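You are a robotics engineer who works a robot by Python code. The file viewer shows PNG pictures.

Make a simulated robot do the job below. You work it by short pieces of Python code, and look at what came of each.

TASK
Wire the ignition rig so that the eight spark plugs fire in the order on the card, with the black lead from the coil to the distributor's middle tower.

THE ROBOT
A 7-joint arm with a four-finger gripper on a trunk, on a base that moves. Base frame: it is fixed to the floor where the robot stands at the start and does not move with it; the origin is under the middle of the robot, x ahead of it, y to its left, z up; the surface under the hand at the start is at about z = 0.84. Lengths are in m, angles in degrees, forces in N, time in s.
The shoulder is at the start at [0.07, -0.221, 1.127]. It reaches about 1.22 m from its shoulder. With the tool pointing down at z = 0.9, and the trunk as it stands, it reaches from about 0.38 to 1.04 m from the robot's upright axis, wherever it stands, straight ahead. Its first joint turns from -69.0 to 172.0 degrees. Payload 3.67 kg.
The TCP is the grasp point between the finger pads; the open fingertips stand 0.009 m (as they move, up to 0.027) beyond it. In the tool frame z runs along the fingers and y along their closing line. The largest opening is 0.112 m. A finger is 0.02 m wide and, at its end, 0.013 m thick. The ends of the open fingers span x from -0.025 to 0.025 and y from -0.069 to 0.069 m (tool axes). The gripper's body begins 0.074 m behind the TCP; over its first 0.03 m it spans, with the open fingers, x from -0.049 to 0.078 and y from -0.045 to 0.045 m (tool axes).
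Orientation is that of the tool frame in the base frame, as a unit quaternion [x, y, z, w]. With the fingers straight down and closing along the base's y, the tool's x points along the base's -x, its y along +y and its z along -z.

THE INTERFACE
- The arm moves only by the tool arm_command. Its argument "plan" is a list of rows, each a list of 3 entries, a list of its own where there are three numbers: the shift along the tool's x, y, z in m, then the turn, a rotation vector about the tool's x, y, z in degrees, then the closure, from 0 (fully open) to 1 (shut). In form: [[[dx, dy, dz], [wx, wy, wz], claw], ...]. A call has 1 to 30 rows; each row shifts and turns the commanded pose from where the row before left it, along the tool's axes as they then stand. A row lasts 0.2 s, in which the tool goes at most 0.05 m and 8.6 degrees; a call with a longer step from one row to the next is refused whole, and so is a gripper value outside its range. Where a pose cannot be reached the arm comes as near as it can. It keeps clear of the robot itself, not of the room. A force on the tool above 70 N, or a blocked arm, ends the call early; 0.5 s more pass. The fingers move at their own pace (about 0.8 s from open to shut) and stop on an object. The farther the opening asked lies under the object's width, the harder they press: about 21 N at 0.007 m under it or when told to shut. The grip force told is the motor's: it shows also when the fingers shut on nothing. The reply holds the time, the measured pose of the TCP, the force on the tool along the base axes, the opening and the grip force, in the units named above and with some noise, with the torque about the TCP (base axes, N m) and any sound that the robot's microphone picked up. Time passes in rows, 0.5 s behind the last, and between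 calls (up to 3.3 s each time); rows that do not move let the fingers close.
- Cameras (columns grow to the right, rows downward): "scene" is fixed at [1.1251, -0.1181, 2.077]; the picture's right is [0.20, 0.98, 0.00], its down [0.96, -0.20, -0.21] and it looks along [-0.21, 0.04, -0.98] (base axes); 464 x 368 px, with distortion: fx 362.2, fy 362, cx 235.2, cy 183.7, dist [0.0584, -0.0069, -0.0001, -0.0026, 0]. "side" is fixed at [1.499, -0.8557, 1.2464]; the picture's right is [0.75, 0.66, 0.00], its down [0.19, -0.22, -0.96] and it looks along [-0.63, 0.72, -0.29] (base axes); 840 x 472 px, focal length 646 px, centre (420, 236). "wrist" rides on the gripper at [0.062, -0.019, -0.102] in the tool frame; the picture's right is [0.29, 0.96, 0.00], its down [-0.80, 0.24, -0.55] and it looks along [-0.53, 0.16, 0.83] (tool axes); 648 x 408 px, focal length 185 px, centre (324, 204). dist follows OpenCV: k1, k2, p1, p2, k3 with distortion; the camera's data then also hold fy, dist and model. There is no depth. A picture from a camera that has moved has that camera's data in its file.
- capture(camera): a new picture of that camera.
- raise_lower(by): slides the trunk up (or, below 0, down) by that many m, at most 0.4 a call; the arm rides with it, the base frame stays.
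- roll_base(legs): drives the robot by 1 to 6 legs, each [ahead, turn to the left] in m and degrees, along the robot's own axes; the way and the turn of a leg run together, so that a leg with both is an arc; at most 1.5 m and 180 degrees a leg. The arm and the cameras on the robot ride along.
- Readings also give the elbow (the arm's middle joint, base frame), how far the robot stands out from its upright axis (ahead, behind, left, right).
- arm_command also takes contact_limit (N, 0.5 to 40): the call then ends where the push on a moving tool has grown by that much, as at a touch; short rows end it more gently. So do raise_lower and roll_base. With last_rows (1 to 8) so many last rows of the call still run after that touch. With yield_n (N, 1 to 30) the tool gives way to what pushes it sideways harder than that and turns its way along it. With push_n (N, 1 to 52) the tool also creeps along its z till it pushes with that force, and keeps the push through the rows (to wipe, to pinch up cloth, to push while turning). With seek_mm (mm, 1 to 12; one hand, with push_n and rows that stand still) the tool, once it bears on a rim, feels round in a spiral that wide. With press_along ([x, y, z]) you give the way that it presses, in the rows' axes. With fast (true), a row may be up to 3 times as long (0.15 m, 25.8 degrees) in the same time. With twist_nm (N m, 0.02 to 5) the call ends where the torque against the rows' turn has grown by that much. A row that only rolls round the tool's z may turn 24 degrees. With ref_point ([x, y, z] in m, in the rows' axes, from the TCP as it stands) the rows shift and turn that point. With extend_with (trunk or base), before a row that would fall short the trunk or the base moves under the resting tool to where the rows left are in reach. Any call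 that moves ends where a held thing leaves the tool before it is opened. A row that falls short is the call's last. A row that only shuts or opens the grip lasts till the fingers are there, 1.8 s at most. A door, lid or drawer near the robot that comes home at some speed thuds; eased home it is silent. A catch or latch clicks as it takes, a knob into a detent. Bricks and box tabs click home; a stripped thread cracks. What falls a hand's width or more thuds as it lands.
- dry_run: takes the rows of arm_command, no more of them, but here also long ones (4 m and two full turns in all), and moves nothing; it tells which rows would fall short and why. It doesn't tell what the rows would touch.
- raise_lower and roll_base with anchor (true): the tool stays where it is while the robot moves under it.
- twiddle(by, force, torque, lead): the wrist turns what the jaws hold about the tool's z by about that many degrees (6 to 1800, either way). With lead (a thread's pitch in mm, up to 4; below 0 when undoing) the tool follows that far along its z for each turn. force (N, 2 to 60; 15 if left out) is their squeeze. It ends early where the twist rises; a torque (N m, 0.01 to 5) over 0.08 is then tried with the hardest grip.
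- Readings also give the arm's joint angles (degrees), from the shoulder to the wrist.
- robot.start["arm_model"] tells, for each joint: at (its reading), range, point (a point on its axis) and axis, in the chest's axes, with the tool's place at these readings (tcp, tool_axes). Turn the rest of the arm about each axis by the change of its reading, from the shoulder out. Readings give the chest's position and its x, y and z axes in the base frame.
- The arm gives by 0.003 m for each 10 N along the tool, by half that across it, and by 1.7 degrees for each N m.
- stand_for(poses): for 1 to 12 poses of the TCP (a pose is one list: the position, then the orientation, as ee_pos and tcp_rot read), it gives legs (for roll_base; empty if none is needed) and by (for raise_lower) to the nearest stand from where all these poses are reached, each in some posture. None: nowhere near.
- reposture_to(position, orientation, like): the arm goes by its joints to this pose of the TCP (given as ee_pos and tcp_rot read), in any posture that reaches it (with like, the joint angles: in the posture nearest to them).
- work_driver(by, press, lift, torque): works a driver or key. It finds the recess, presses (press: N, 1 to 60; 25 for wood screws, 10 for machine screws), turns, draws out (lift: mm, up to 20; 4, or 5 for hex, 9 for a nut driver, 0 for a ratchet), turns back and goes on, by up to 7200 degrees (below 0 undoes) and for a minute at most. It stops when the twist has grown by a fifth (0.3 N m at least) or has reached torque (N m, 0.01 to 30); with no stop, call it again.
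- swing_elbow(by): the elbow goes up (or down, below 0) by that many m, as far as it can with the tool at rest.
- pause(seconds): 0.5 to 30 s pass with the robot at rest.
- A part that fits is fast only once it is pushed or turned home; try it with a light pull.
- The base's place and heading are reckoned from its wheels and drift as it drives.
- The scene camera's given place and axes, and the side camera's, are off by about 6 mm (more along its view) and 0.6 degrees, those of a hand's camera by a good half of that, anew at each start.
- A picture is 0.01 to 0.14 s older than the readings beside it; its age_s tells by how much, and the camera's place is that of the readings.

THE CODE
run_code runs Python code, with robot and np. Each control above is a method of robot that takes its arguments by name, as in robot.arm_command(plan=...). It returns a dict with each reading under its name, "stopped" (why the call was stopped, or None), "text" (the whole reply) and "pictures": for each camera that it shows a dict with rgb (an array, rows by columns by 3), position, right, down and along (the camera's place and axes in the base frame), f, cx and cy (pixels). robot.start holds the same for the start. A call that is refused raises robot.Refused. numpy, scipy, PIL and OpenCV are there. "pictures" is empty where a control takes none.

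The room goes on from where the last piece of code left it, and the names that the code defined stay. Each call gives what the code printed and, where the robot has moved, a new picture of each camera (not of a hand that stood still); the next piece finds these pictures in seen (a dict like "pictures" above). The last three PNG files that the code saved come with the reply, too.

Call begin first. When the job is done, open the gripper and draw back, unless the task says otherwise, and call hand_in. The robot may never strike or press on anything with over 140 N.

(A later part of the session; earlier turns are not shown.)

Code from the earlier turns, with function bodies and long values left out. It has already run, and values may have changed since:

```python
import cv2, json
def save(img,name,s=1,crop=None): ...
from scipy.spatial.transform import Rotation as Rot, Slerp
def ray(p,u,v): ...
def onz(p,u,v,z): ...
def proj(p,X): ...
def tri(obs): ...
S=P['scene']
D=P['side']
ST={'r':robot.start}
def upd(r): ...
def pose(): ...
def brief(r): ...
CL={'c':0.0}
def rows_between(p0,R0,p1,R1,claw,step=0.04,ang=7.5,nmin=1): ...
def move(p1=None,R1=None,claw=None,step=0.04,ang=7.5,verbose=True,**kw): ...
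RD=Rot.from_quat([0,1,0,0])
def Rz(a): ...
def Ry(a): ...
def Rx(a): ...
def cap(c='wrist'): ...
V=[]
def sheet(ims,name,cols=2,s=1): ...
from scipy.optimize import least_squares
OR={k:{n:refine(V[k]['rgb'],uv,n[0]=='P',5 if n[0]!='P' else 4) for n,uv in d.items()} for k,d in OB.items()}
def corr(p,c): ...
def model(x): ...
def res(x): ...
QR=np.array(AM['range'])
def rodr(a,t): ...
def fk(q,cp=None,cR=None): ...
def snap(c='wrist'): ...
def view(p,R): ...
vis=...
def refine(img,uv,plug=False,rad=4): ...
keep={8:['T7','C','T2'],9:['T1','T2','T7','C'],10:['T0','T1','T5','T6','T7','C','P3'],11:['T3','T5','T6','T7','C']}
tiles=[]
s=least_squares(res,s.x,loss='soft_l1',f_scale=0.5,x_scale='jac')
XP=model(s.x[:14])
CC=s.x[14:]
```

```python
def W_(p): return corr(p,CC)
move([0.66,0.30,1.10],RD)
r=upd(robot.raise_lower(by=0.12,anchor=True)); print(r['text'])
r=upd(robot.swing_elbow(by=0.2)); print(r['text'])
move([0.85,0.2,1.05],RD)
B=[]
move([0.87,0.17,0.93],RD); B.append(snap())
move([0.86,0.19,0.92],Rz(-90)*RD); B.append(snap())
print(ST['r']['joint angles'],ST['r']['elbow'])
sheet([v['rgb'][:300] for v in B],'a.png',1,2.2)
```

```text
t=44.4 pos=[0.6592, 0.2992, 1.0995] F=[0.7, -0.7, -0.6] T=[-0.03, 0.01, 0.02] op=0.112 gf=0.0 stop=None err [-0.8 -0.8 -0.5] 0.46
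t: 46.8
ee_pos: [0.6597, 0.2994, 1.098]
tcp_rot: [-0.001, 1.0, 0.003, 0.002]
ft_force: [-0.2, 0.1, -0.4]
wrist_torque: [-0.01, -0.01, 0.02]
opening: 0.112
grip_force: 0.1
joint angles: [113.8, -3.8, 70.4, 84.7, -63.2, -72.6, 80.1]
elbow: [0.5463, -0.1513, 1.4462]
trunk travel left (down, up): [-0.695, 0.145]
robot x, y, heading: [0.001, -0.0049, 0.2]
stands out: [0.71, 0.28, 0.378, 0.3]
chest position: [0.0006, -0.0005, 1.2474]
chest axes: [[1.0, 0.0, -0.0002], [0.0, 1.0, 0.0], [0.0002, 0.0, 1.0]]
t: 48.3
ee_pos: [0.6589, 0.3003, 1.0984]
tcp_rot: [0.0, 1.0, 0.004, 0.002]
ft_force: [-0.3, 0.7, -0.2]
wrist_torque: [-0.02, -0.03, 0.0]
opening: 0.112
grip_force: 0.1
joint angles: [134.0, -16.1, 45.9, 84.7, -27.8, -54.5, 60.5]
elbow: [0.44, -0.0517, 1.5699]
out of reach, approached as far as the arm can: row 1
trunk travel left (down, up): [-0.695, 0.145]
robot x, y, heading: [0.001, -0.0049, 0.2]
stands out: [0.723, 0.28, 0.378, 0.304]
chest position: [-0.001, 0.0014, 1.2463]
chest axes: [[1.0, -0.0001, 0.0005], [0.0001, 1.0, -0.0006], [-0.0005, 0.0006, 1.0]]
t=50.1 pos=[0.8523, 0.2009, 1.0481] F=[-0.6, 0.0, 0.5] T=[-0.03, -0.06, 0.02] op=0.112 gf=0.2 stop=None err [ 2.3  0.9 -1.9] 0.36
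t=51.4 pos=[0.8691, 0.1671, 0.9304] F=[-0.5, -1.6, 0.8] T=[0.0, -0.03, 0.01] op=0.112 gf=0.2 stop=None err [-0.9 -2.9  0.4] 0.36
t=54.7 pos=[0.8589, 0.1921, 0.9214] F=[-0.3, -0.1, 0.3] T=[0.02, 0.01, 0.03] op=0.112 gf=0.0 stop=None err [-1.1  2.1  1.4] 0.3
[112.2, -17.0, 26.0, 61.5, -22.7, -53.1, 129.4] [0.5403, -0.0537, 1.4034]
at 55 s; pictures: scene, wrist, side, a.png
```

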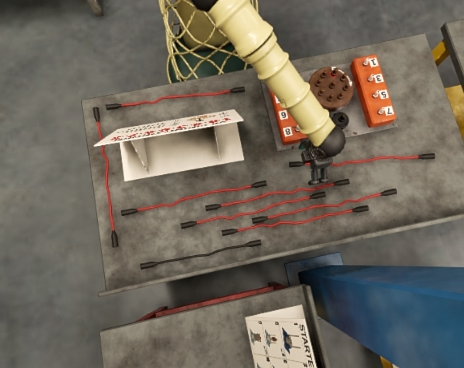

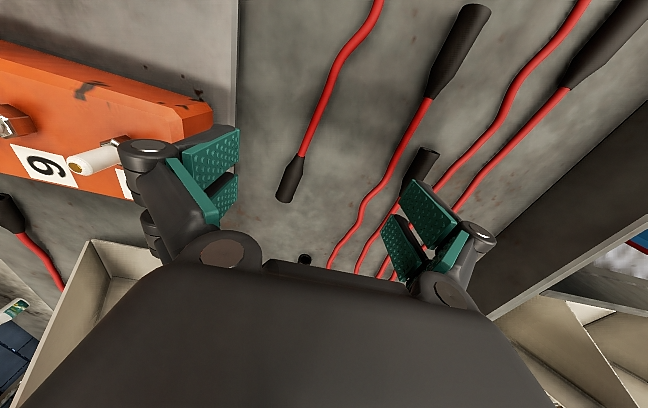

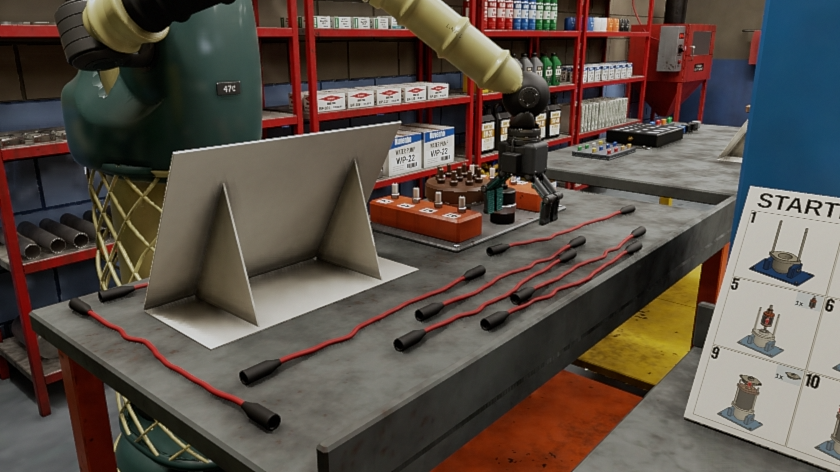

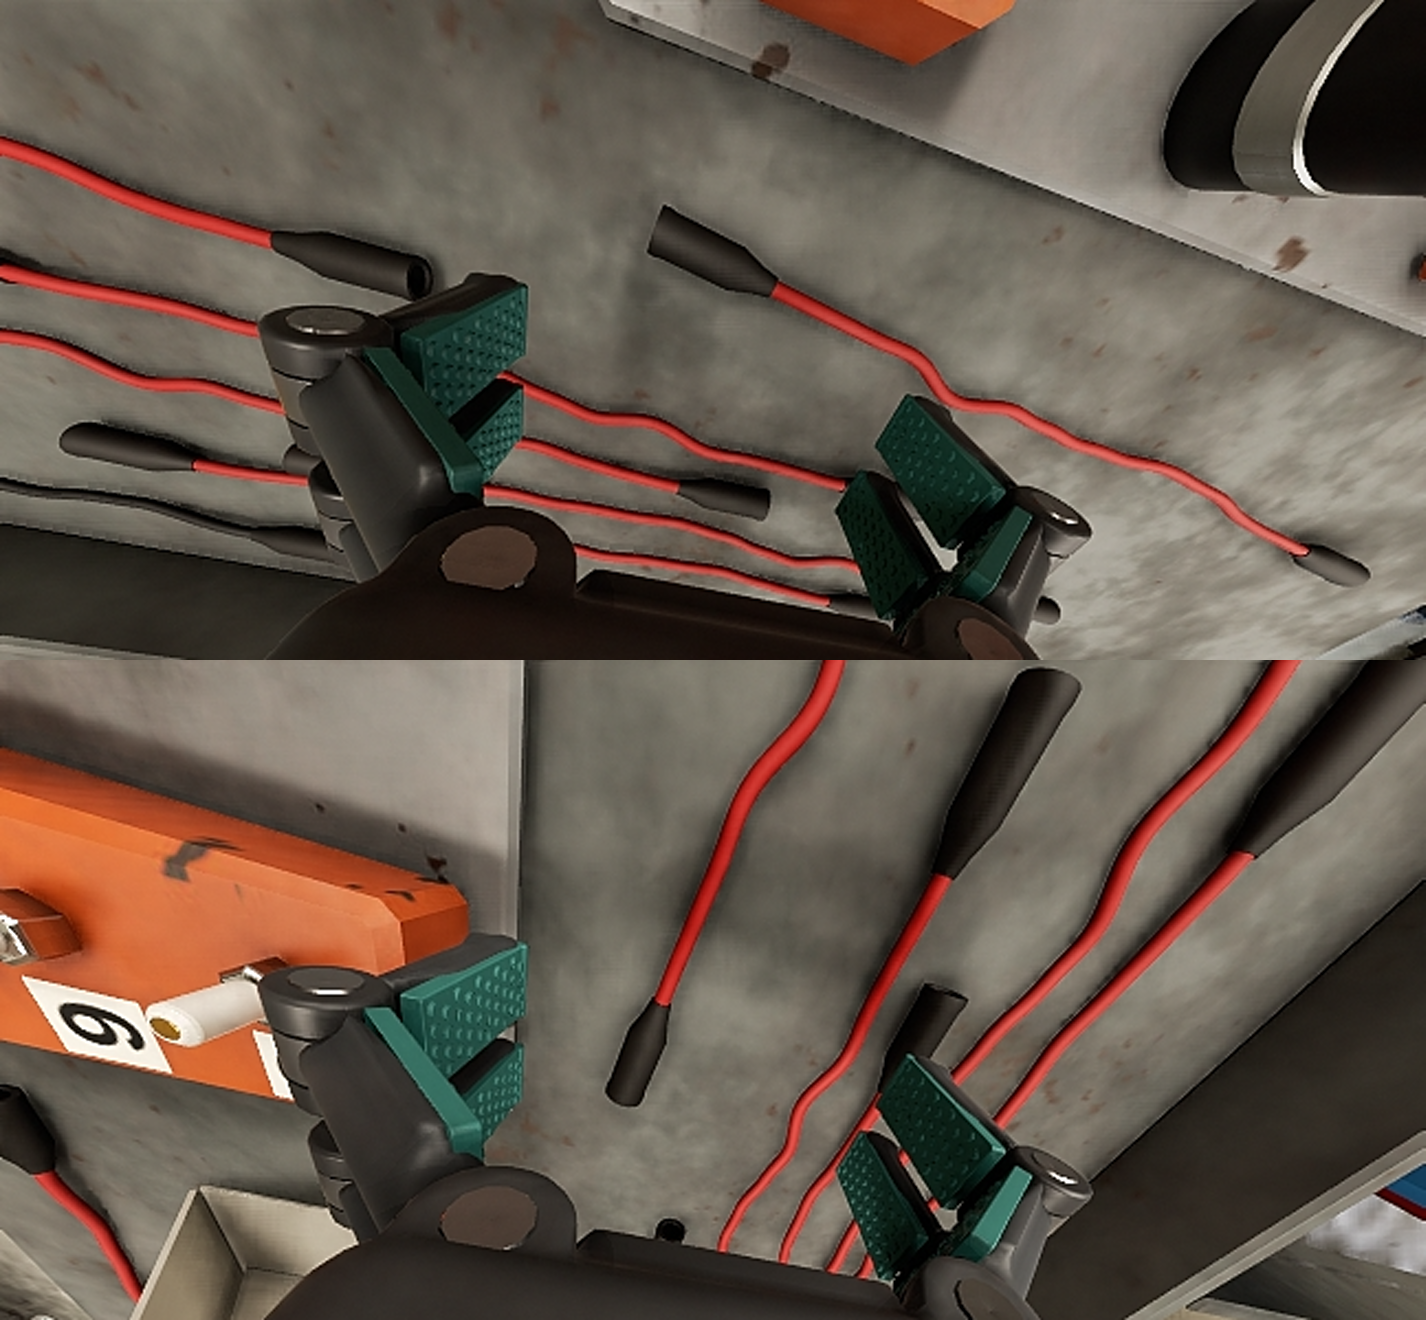

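```python
b0,b1=W_(B[0]),W_(B[1])
X,e=tri([(b0,774/2.2,289/2.2),(b1,662/2.2,343/2.2)]); print('neck',X,e)
zc=X[2]
pts=[onz(b0,u/2.2,v/2.2,zc) for u,v in [(668,205),(646,251),(742,245),(714,284),(778,283),(770,296)]]
print(np.array(pts)); print('mouth w',np.linalg.norm(pts[0]-pts[1]),'sh w',np.linalg.norm(pts[2]-pts[3]),'neck w',np.linalg.norm(pts[4]-pts[5]))
print('cyl',np.linalg.norm((pts[0]+pts[1]-pts[2]-pts[3])/2),'tot',np.linalg.norm((pts[0]+pts[1]-pts[4]-pts[5])/2))
def grip(c,n=1):
    CL['c']=c; r=upd(robot.arm_command(plan=[[[0,0,0],[0,0,0],c]]*n)); print(brief(r)); return r
move([0.83,0.08,0.93])
grip(0.82)
G20=snap(); 
move([0.83,0.08,0.885])
r=move([0.83,0.08,0.85],step=0.003,contact_limit=4)
print(r['text'])
r=upd(robot.pause(seconds=0.5)); print(brief(r))
save(G20['rgb'],'a.png',2.5)
```

```text
neck [0.8387 0.1872 0.8511] [0.0005, 0.0005]
[[0.8203 0.1366 0.8511]
 [0.8387 0.1314 0.8511]
 [0.8257 0.1687 0.8511]
 [0.8434 0.1619 0.8511]
 [0.8355 0.1881 0.8511]
 [0.8414 0.1867 0.8511]]
mouth w 0.01912115805360845 sh w 0.018909827497342154 neck w 0.006141698631215908
cyl 0.03166564851439364 tot 0.05410636667813857
t=56.2 pos=[0.8309, 0.0785, 0.929] F=[-0.5, -0.4, 0.0] T=[-0.02, 0.01, 0.0] op=0.112 gf=0.0 stop=None err [ 0.9 -1.5 -1. ] 0.52
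t=57.1 pos=[0.8327, 0.0792, 0.9277] F=[-0.2, -0.2, 0.1] T=[-0.01, 0.03, 0.0] op=0.0205 gf=0.0 stop=None
t=58.5 pos=[0.8291, 0.0809, 0.8862] F=[0.0, 0.4, -0.5] T=[0.01, -0.02, -0.01] op=0.0205 gf=0.0 stop=None err [-0.9  0.9  1.2] 0.0
t=60.8 pos=[0.8297, 0.0781, 0.8673] F=[-0.9, 0.0, 1.5] T=[-0.03, 0.06, -0.01] op=0.0205 gf=0.1 stop=stopped in row 9: the force on the tool changed by as much as was asked; the commanded pose now lies on the row's line, as far along as the tool got err [-0.3 -1.9 17.3] 0.0
t: 60.8
ee_pos: [0.8297, 0.0781, 0.8673]
tcp_rot: [0.706, 0.708, 0.002, 0.002]
ft_force: [-0.9, 0.0, 1.5]
wrist_torque: [-0.03, 0.06, -0.01]
opening: 0.0205
grip_force: 0.1
joint angles: [114.5, -9.9, 22.4, 76.5, -25.3, -41.2, 127.7]
elbow: [0.5466, -0.1173, 1.4266]
joints allow a turn about the tool's z of: [60.0, -320.0]
trunk travel left (down, up): [-0.694, 0.146]
robot x, y, heading: [0.001, -0.0049, 0.2]
stands out: [0.899, 0.28, 0.3, 0.3]
chest position: [0.0013, -0.0004, 1.2463]
chest axes: [[1.0, 0.0, -0.0001], [0.0, 1.0, 0.0001], [0.0001, -0.0001, 1.0]]
stopped in row 9: the force on the tool changed by as much as was asked; the commanded pose now lies on the row's line, as far along as the tool got
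t=61.3 pos=[0.8298, 0.0781, 0.8673] F=[-1.6, -0.4, 1.1] T=[0.0, 0.01, -0.01] op=0.0205 gf=0.1 stop=None
at 61 s; pictures: scene, wrist, side, a.png
```

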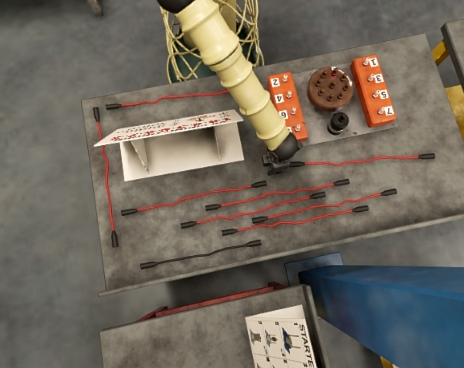

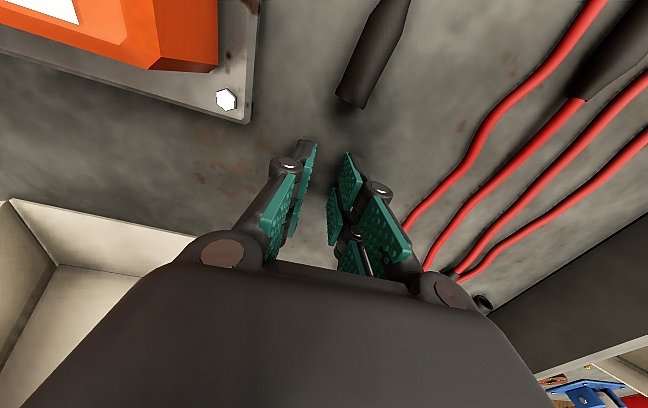

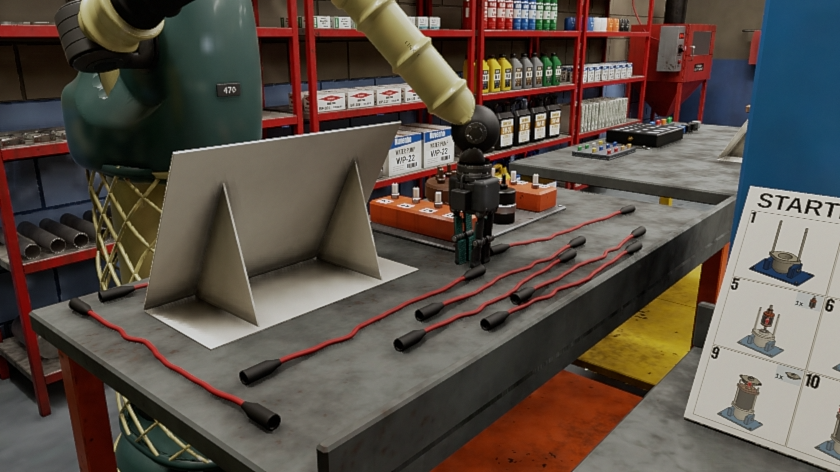

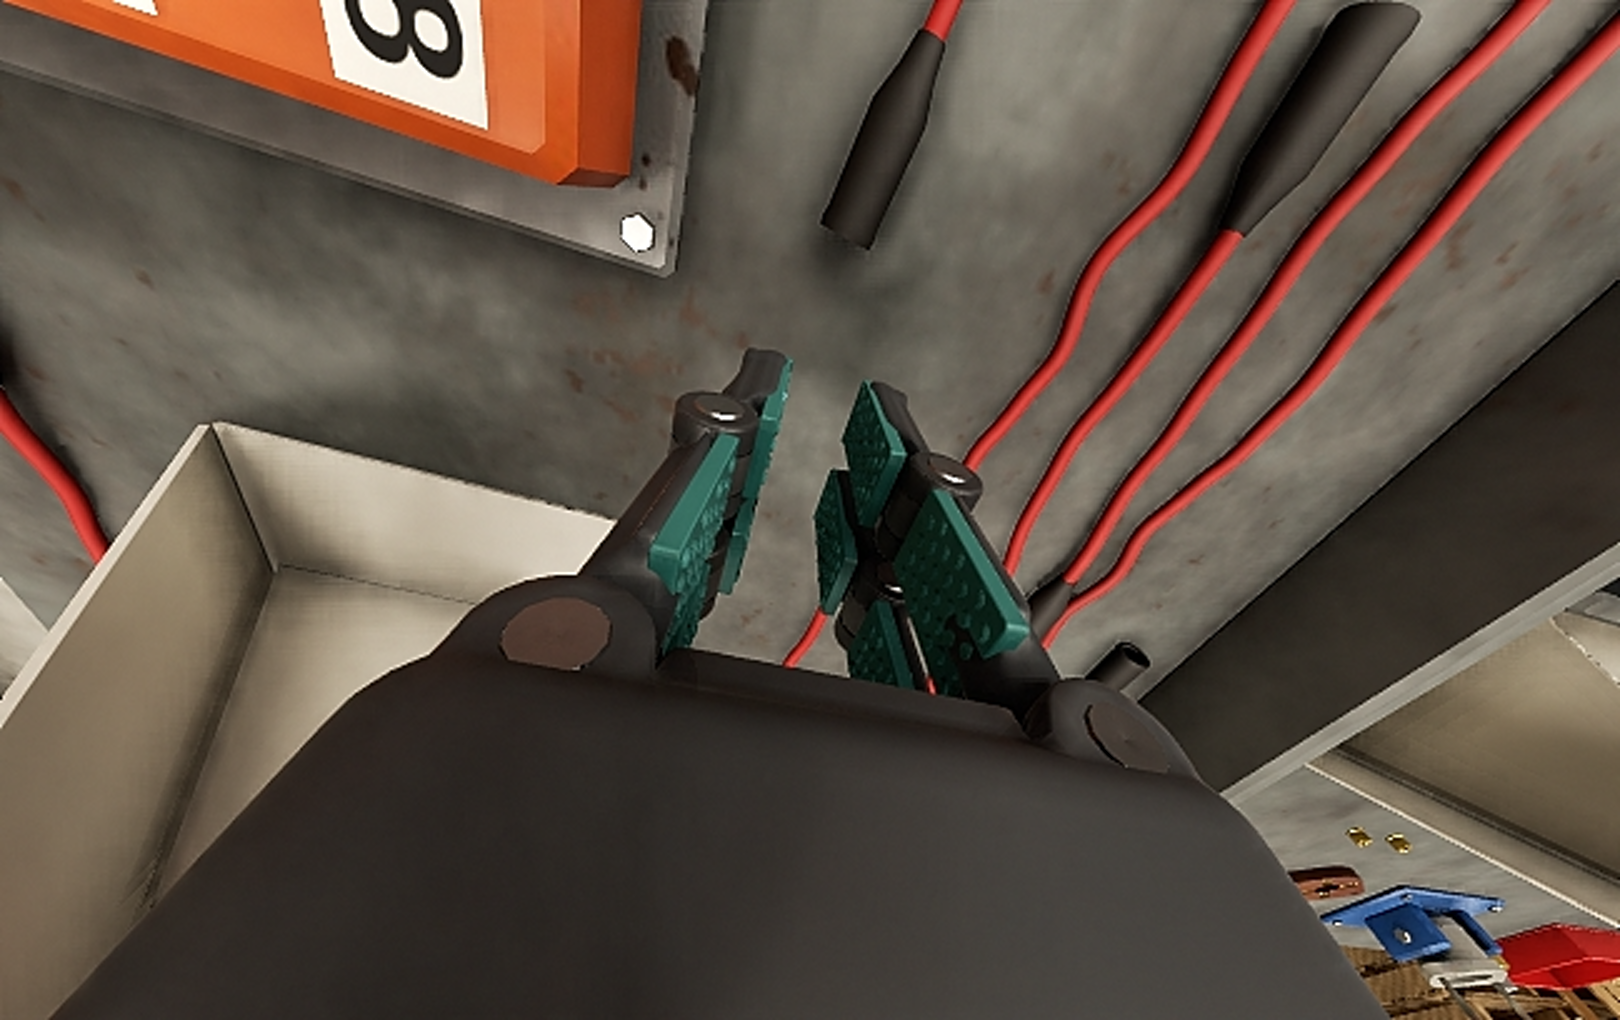

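```python
ZT=0.841
move([0.83,0.08,0.95]); grip(0.0)
SV=[]
move([0.93,0.05,0.99],RD); SV.append(snap())
move([1.0,-0.1,0.97],RD); SV.append(snap())
print(ST['r']['joint angles'],ST['r']['elbow'])
def circ(c,r,ax=np.array([0,0,1.]),n=24):
    ax=np.array(ax,float); u=np.cross(ax,[0.3,0.5,0.8]);u/=np.linalg.norm(u);v=np.cross(ax,u)
    t=np.linspace(0,2*np.pi,n+1); return np.array(c)+r*(np.outer(np.cos(t),u)+np.outer(np.sin(t),v))
def overlay(p,curves,crop,s,col=(0,255,0)):
    x0,y0,x1,y1=[int(a) for a in crop]; x0=max(x0,0);y0=max(y0,0)
    im=cv2.resize(np.ascontiguousarray(p['rgb'][y0:y1,x0:x1]),None,fx=s,fy=s,interpolation=cv2.INTER_CUBIC)
    for c in curves:
        uv=(proj(p,c)-[x0,y0])*s-0.5
        cv2.polylines(im,[np.round(uv*16).astype(np.int32)],False,col,1,cv2.LINE_AA,4)
    return im
q=W_(V[8]); cs=[]
for n in ['T0','T7']:
    cs+=[circ(XP[n],0.005),circ(XP[n]-[0,0,0.022],0.005),circ(XP[n]-[0,0,0.022],0.0085),circ(XP[n]-[0,0,0.030],0.0085)]
cs+=[circ(XP['C']-[0,0,0.030],0.075,n=60)]
i1=overlay(q,cs,(240,0,460,180),5)
cs=[]
for n in ['P1','P3']:
    cs+=[circ(XP[n],0.0055),circ(XP[n]-[0,0,0.022],0.0055),circ(XP[n]-[0,0,0.030],0.009)]
i2=overlay(q,cs,(440,20,648,180),5)
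sheet([i1,i2],'a.png',1)
sheet([v['rgb'][:300] for v in SV],'b.png',1,2.2)
```

```text
t=62.4 pos=[0.8288, 0.0807, 0.9503] F=[0.0, 0.0, 0.6] T=[0.01, 0.0, -0.01] op=0.0205 gf=0.0 stop=None err [-1.2  0.7  0.3] 0.16
t=63.3 pos=[0.8298, 0.0804, 0.9492] F=[0.1, 0.0, -0.4] T=[0.04, -0.02, 0.0] op=0.1116 gf=0.0 stop=None
t=66.2 pos=[0.9308, 0.0508, 0.9887] F=[0.7, -0.3, 0.2] T=[-0.02, 0.06, -0.01] op=0.1116 gf=0.0 stop=None err [ 0.8  0.8 -1.3] 0.34
t=68.2 pos=[0.9986, -0.0996, 0.9716] F=[0.0, 1.1, 0.4] T=[0.02, 0.02, 0.01] op=0.1116 gf=0.1 stop=None err [-1.4  0.4  1.6] 0.26
[104.5, 8.3, 41.0, 49.7, -45.7, -67.9, 25.5] [0.5785, -0.2749, 1.3527]
at 69 s; pictures: scene, wrist, side, a.png, b.png
```

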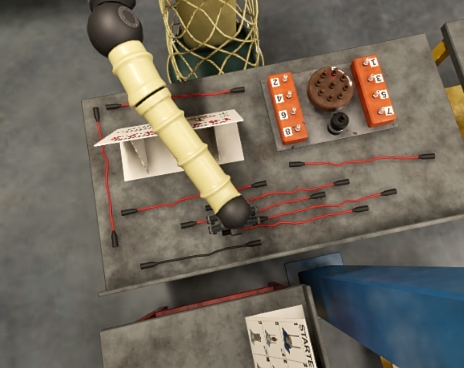

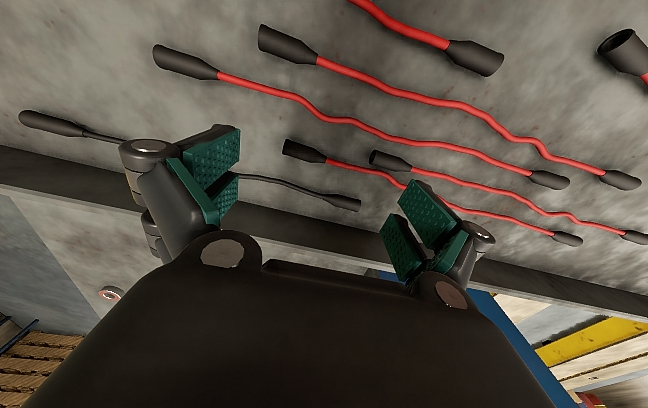

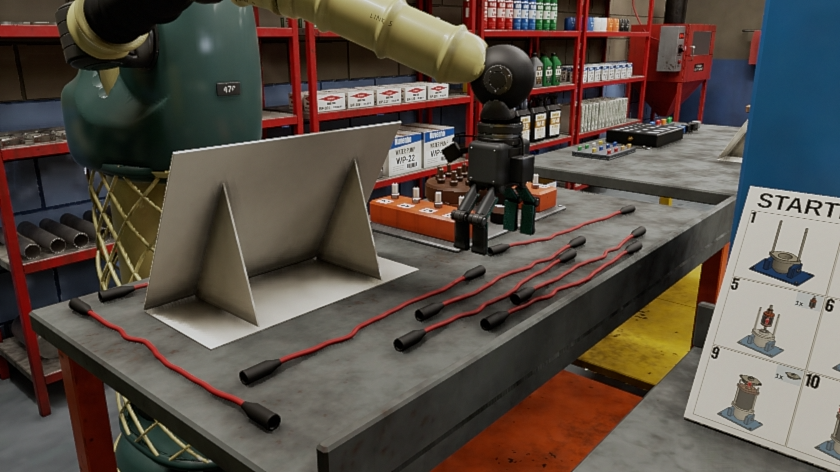

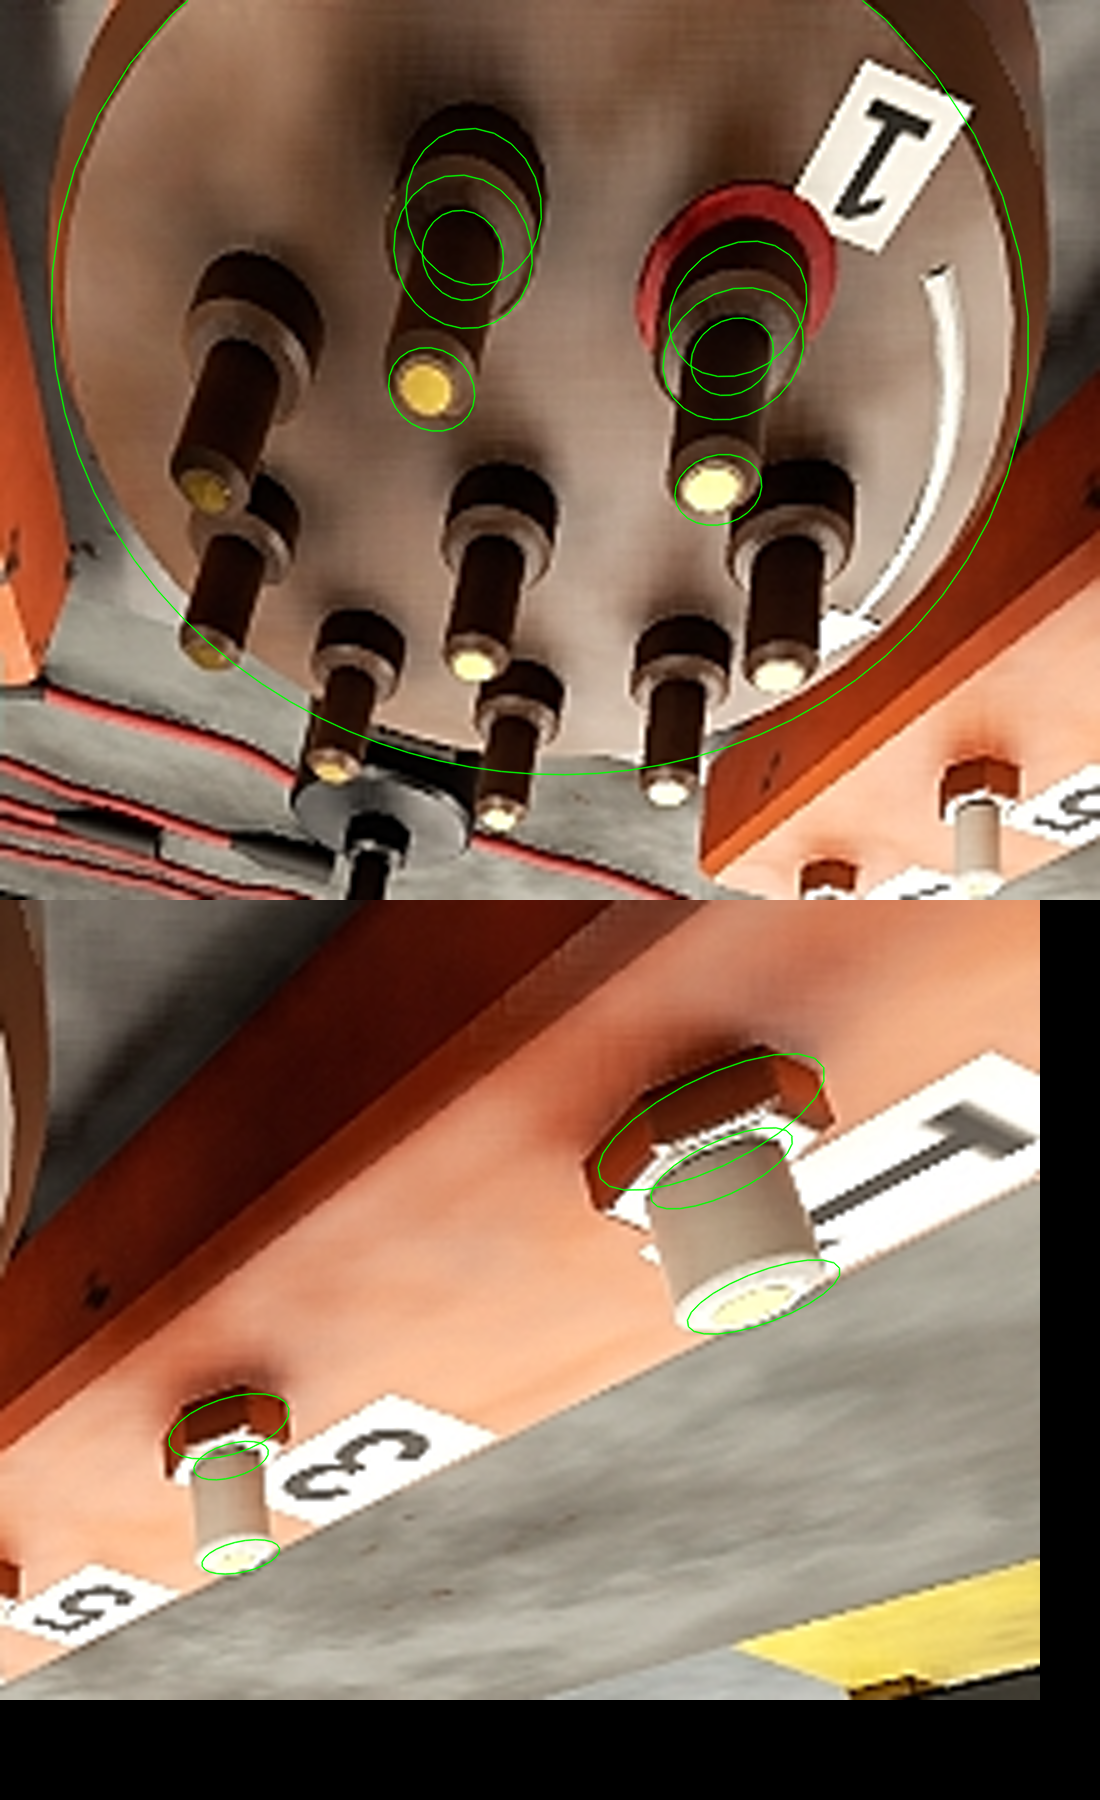

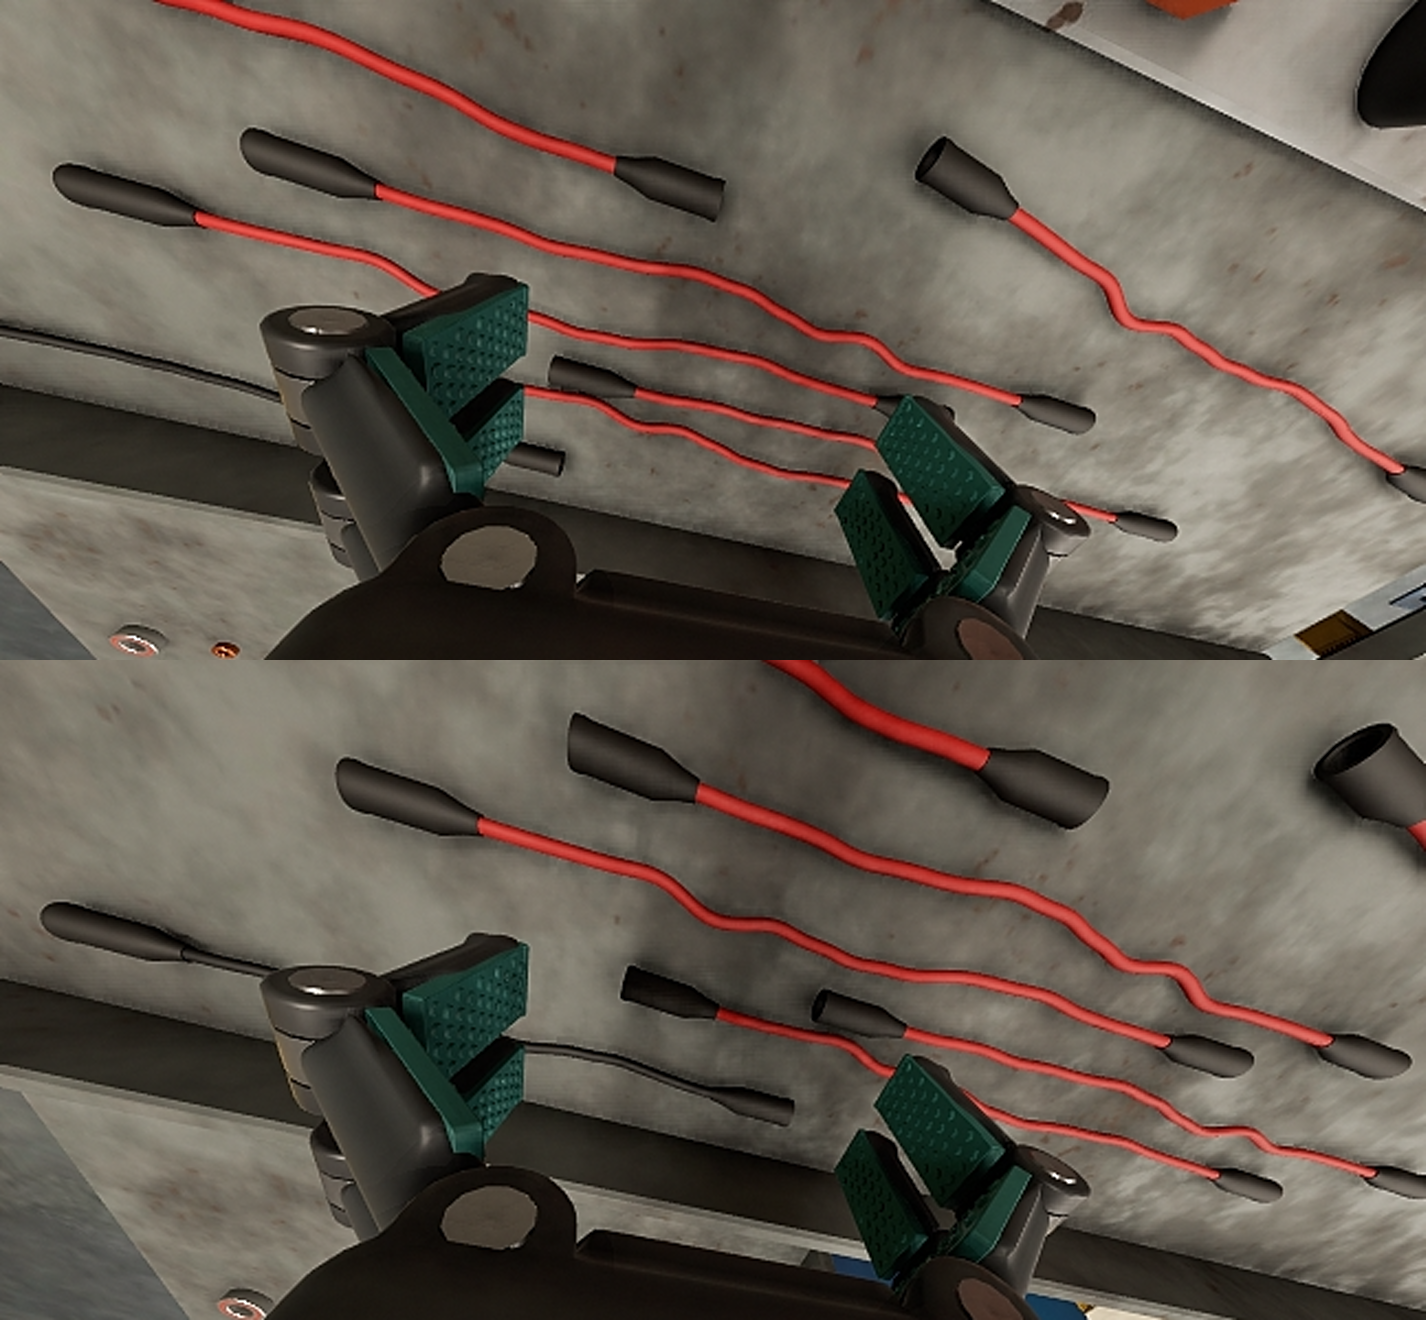

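```python
from scipy.optimize import minimize
from scipy.ndimage import map_coordinates, gaussian_filter
BR,BC,BL,BN=0.0095,0.033,0.054,0.0042
def boot_pts(M,m):  # M mouth centre, m unit vector out of the mouth
    return np.vstack([circ(M,BR,m,32),circ(M-m*BC,BR,m,32),circ(M-m*BL,BN,m,16)])
def hull_samples(p,M,m,N=70):
    uv=proj(p,boot_pts(M,m)); h=cv2.convexHull(uv.astype(np.float32))[:,0].astype(float)
    h2=np.vstack([h,h[:1]]); d=np.diff(h2,axis=0); L=np.linalg.norm(d,axis=1); cs=np.concatenate([[0],np.cumsum(L)])
    t=(np.arange(N)+0.5)/N*cs[-1]; i=np.clip(np.searchsorted(cs,t)-1,0,len(L)-1)
    pts=h2[i]+d[i]*((t-cs[i])/np.maximum(L[i],1e-9))[:,None]
    nr=np.stack([d[i,1],-d[i,0]],1)/np.maximum(L[i],1e-9)[:,None]
    nr*=np.sign(((pts-h.mean(0))*nr).sum(1))[:,None]
    return pts,nr,h
def feat(p,sig):
    key='_f%g'%sig
    if key not in p: p[key]=gaussian_filter(np.log(np.clip(p['rgb'].max(2).astype(float),35,130)),sig)
    return p[key]
def score(p,M,m,sig):
    pts,nr,_=hull_samples(p,M,m); F=feat(p,sig); o=max(sig,0.8)
    a=pts+nr*o-0.5; b=pts-nr*o-0.5
    g=map_coordinates(F,[a[:,1],a[:,0]],order=1,mode='nearest')-map_coordinates(F,[b[:,1],b[:,0]],order=1,mode='nearest')
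    return np.mean(np.tanh(g/0.6))
def hd(a): return np.array([np.cos(np.radians(a)),np.sin(np.radians(a)),0.])
ZB=ZT+BR
def fit_table_boot(ps,x,y,b,sigs=(4,2,0.8)):
    v=np.array([x*1000,y*1000,b])
    def un(v): 
        return np.array([v[0]/1000,v[1]/1000,ZB])+hd(v[2])*0.025,hd(v[2])
    v[:2]-=hd(b)[:2]*25
    for sg in sigs:
        f=lambda v:-sum(score(p,*un(v),sg) for p in ps)/len(ps)
        o=minimize(f,v,method='Nelder-Mead',options=dict(initial_simplex=v+np.vstack([np.zeros(3),np.diag([sg,sg,sg*2])]),xatol=0.05,fatol=1e-4)); v=o.x
    M,m=un(v); return M,v[2],-o.fun
def boot_tile(p,M,m,size=300,half=None,extra=[]):
    _,_,h=hull_samples(p,M,m); c=h.mean(0); half=half or max(25,np.abs(h-c).max()*1.5)
    s=size/(2*half); A=np.array([[s,0,size/2-s*(c[0]-0.5)-0.5],[0,s,size/2-s*(c[1]-0.5)-0.5]])
    im=cv2.warpAffine(np.ascontiguousarray(p['rgb']),A,(size,size),flags=cv2.INTER_CUBIC)
    im=(255*(im/255.)**0.7).astype(np.uint8)
    cv2.polylines(im,[np.round(((h-c)*s+size/2-0.5)*16).astype(np.int32)],True,(0,255,0),1,cv2.LINE_AA,4)
    for e in extra: cv2.polylines(im,[np.round(((proj(p,e)-c)*s+size/2-0.5)*16).astype(np.int32)],False,(0,200,255),1,cv2.LINE_AA,4)
    return im
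sv0,sv1=W_(SV[0]),W_(SV[1])
BO={}
tiles=[]
for nm,p,mo,ne in [('H0',b0,(657,228),(774,289)),('H0b',sv0,(933,160),(1014,213)),('C1',sv0,(720,200),(616,165)),('C1b',sv1,(1090,143),(985,99)),('D0',sv1,(578,80),(698,130)),('E0',sv1,(348,122),(480,166)),('G0',sv1,(626,323),(718,352)),('F0',sv1,(820,346),(905,371)),('K1',sv1,(791,452),(715,437)),('K0',sv1,(55,257),(185,295)),('D1',sv0,(1087,420),(1020,402))]:
    A_=onz(p,mo[0]/2.2,mo[1]/2.2,ZB); N_=onz(p,ne[0]/2.2,ne[1]/2.2,ZB); b=np.degrees(np.arctan2(*(A_-N_)[1::-1]))
    M,b2,sc=fit_table_boot([p],A_[0],A_[1],b,(2,0.8)); BO[nm]=(M,b2); print(nm,A_,round(b,1),M,round(b2,1),round(sc,2)); tiles.append(boot_tile(p,M,hd(b2)))
sheet(tiles,'a.png',4)
# back rail
print('rail foot',onz(sv1,700/2.2,(1137-660)/2.2,ZT),onz(sv0,700/2.2,515/2.2,ZT),onz(sv0,100/2.2,401/2.2,ZT))
for p,u,v in [(sv0,100,481),(sv1,100,431)]:
    o,d=ray(p,u/2.2,v/2.2); print('rail top', o+d*(1.135-o[0])/d[0])
```

```text
H0 [0.8293 0.134  0.8505] -99.6 [0.83   0.1335 0.8505] -98.5 0.69
H0b [0.8301 0.1358 0.8505] -98.3 [0.8301 0.1341 0.8505] -98.7 0.7
C1 [0.8758 0.0401 0.8505] 90.4 [0.8766 0.0409 0.8505] 89.9 0.61
C1b [0.8778 0.0413 0.8505] 90.5 [0.8791 0.0403 0.8505] 89.8 0.53
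D0 [ 0.9212 -0.1808  0.8505] -91.9 [ 0.9226 -0.1822  0.8505] -91.1 0.69
E0 [ 0.9636 -0.2757  0.8505] -90.3 [ 0.9641 -0.2739  0.8505] -89.5 0.7
G0 [ 1.0162 -0.1443  0.8505] -91.7 [ 1.016  -0.1447  0.8505] -92.3 0.59
F0 [ 0.9978 -0.0352  0.8505] -89.7 [ 0.998  -0.0356  0.8505] -90.1 0.45
K1 [ 1.0708 -0.0228  0.8505] 93.3 [ 1.0724 -0.024   0.8505] 89.4 0.52
K0 [ 1.0651 -0.4292  0.8505] -93.0 [ 1.0659 -0.4242  0.8505] -90.9 0.63
D1 [0.9285 0.3217 0.8505] 91.5 [0.9307 0.3186 0.8505] 89.0 0.56
rail foot [ 1.1157 -0.0744  0.841 ] [1.098  0.0903 0.841 ] [ 1.1128 -0.3397  0.841 ]
rail top [ 1.135  -0.2988  0.8892]
rail top [ 1.135  -0.3941  0.8946]
at 69 s; pictures: a.png
```

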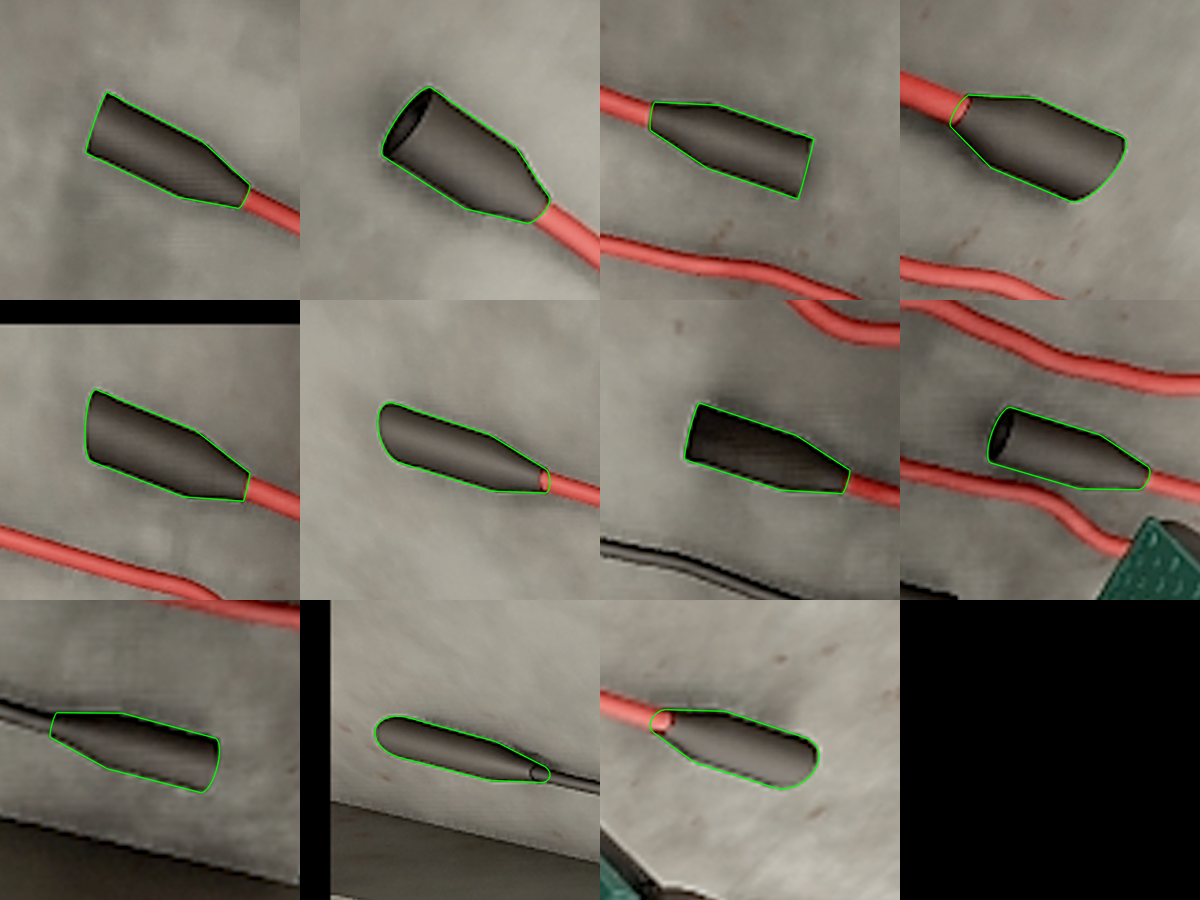

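```python
sc_pts=[(XP['P1'],1101,184),(XP['P3'],1116,231),(XP['P5'],1133,279),(XP['P7'],1149,328),(XP['P2'],857,229),(XP['P4'],870,279),(XP['P6'],883,327),(XP['P8'],897,378),(XP['K'],1026,351)]
def fit_cam(p,pts,boots,sc):
    def r(c):
        q=corr(p,c); return np.concatenate([proj(q,X)[0]-np.array([u,v]) for X,u,v in pts]+[c[:3]/0.007*0.4,c[3:]/0.01*0.4])
    o=least_squares(r,np.zeros(6),x_scale=0.01); c=o.x
    q=dict(p); 
    def f(c):
        c=c*np.array([.001]*3+[.001]*3); qq=corr(p,c)
        return -sum(score(qq,M,hd(b),0.8) for M,b in boots)*3+0.3*np.sum(r(c)**2)
    feat(p,0.8)
    o2=minimize(f,c*1000,method='Nelder-Mead',options=dict(maxfev=1200,initial_simplex=c*1000+np.vstack([np.zeros(6),np.eye(6)*2])))
    c=o2.x/1000; print(c,r(c)); return c
bl=[BO[k] for k in ['H0','C1','D0','E0','G0','F0','K1','K0','D1']]
CS=fit_cam(S,[(X,u/3,v/3) for X,u,v in sc_pts],bl,3)
sd_pts=[(XP['P2'],220,173),(XP['P4'],303,189),(XP['P6'],393,207),(XP['P8'],488,225),(XP['K'],656,138),(XP['P7'],784,137),(XP['P5'],695,124),(XP['P3'],610,111)]
CD=fit_cam(D,[(X,340+u/4,140+v/4) for X,u,v in sd_pts],bl,4)
def S_(p): return corr(p,CS)
def D_(p): return corr(p,CD)
sheet([boot_tile(S_(S),M,hd(b),200,14) for M,b in bl]+[boot_tile(D_(D),M,hd(b),200,28) for M,b in bl],'a.png',9)
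def ik(p,R,q0,it=150,cp=None,cR=None):
    q=np.array(q0,float); Rm=R.as_matrix()
    for k in range(it):
        pp,RR,pts,axs=fk(q,cp,cR)
        e=np.concatenate([p-pp,0.3*Rot.from_matrix(Rm@RR.T).as_rotvec()])
        if np.linalg.norm(e)<2e-4: break
        J=np.vstack([np.cross(axs,pp-pts).T,0.3*axs.T])
        act=np.ones(7)
        for _ in range(3):
            Ja=J*act; dq=Ja.T@np.linalg.solve(Ja@Ja.T+1e-4*np.eye(6),e)
            bad=((q<=QR[:,0]+1e-6)&(dq<0))|((q>=QR[:,1]-1e-6)&(dq>0))
            if not bad.any(): break
            act[bad]=0
        dq=np.degrees(dq); dq*=min(1,15/np.abs(dq).max())
        q=np.clip(q+dq,QR[:,0],QR[:,1])
    return q,np.linalg.norm(e),pts
TIP=0.0263
def pick_pose(M,b,phi=60,m0=-0.020,clr=0.0012):
    m=hd(b); up=np.array([0,0,1.]); f=np.radians(phi)
    z=np.sin(f)*m-np.cos(f)*up; x=np.cos(f)*m+np.sin(f)*up; R=Rot.from_matrix(np.stack([x,np.cross(z,x),z],1))
    A=np.array([M[0],M[1],ZT+clr])+m0*m
    return A-R.apply([-0.025,0,TIP]),R
def ins_R(al,phi=60):
    n=hd(al); up=np.array([0,0,1.]); f=np.radians(phi)
    z=-np.cos(f)*n-np.sin(f)*up; x=np.sin(f)*n-np.cos(f)*up
    return Rot.from_matrix(np.stack([x,np.cross(z,x),z],1))
def best_ik(p,R,n=8,cp=None,cR=None):
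    out=[]; rng=np.random.default_rng(0)
    for k in range(n):
        q0=np.array([rng.uniform(100,160),rng.uniform(-15,30),rng.uniform(0,70),rng.uniform(50,110),rng.uniform(-90,90),-50,rng.uniform(-150,150)])
        q,e,pts=ik(p,R,q0,80,cp,cR)
        if e<1e-3: out.append((np.minimum(q-QR[:,0],QR[:,1]-q).min(),q,pts[3]))
    out.sort(key=lambda a:-a[0]); return out
p,R=pick_pose(*BO['H0']); Mt=R.inv().apply(BO['H0'][0]-p); print('mouth in tool',Mt)
for nm in ['H0','K1','D1']:
    o=best_ik(*pick_pose(*BO[nm])); print(nm,len(o),o[0] if o else None)
for i in range(8):
    al=157.5-45*i; R=ins_R(al); o=best_ik(XP['T%d'%i]-R.apply(Mt),R); print(i,al,len(o),o[0] if o else None)
```

```text
[-0.0073  0.0067 -0.0004  0.008   0.0033  0.004 ] [ 0.2006 -0.828   0.2201 -0.3994 -0.2996 -0.0097 -0.3496  0.3607 -0.1534  0.4165 -0.248   0.0914 -0.2502  0.7314 -0.4869  0.6902  1.3404 -0.3055 -0.4162
  0.3825 -0.0224  0.3191  0.1316  0.1585]
[-0.0029 -0.0055  0.0052 -0.0081  0.0105 -0.0022] [-0.3189 -0.0105  0.1458  0.2379  0.0669  0.228   0.0502  0.4808  0.491  -0.1692  0.1427  0.4436  0.0324  0.123  -0.004  -0.0262 -0.1678 -0.3141  0.2988
 -0.324   0.4199 -0.0891]
mouth in tool [-0.0078  0.      0.0395]
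H0 0 None
K1 0 None
D1 8 (np.float64(19.958482861208083), array([ 87.8162,  -3.0415,  49.9897,  45.5889,  15.3281, -40.7913,  79.2089]), array([ 0.5861, -0.1653,  1.2049]))
0 157.5 7 (np.float64(0.0), array([121.0238, -23.    ,  61.4556,  96.5871, -84.963 , -69.9574, 136.3922]), array([0.4781, 0.0119, 1.4734]))
1 112.5 7 (np.float64(0.0), array([  90.0885,  -23.    ,   82.0161,   70.8696,  -97.204 , -110.8112,  160.0048]), array([0.5341, 0.0157, 1.2438]))
2 67.5 0 None
3 22.5 4 (np.float64(2.048302053538432), array([  99.0975,  -20.9517,   61.4996,   48.4582,  -42.495 ,  -96.4012, -141.4192]), array([ 0.5405, -0.0049,  1.3058]))
4 -22.5 6 (np.float64(21.950555458321936), array([ 95.2041,  -1.0494,  74.2488,  71.0163, -48.8906, -77.314 , -94.4072]), array([ 0.5876, -0.1762,  1.2853]))
5 -67.5 8 (np.float64(33.63225367587593), array([103.5732,  10.6323,  66.3856,  96.7383, -56.2114, -43.9735, -44.2099]), array([ 0.5758, -0.2839,  1.3553]))
6 -112.5 8 (np.float64(21.237447178686235), array([ 125.6598,   -1.7626,   47.9465,  114.3738,   77.3251,   17.196 , -122.2135]), array([ 0.5055, -0.1777,  1.5307]))
7 -157.5 7 (np.float64(0.0), array([140.4107, -23.    ,  47.966 , 114.3042,  77.2348,  28.0471, -59.1876]), array([0.3868, 0.0073, 1.5932]))
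at 69 s; pictures: a.png
```

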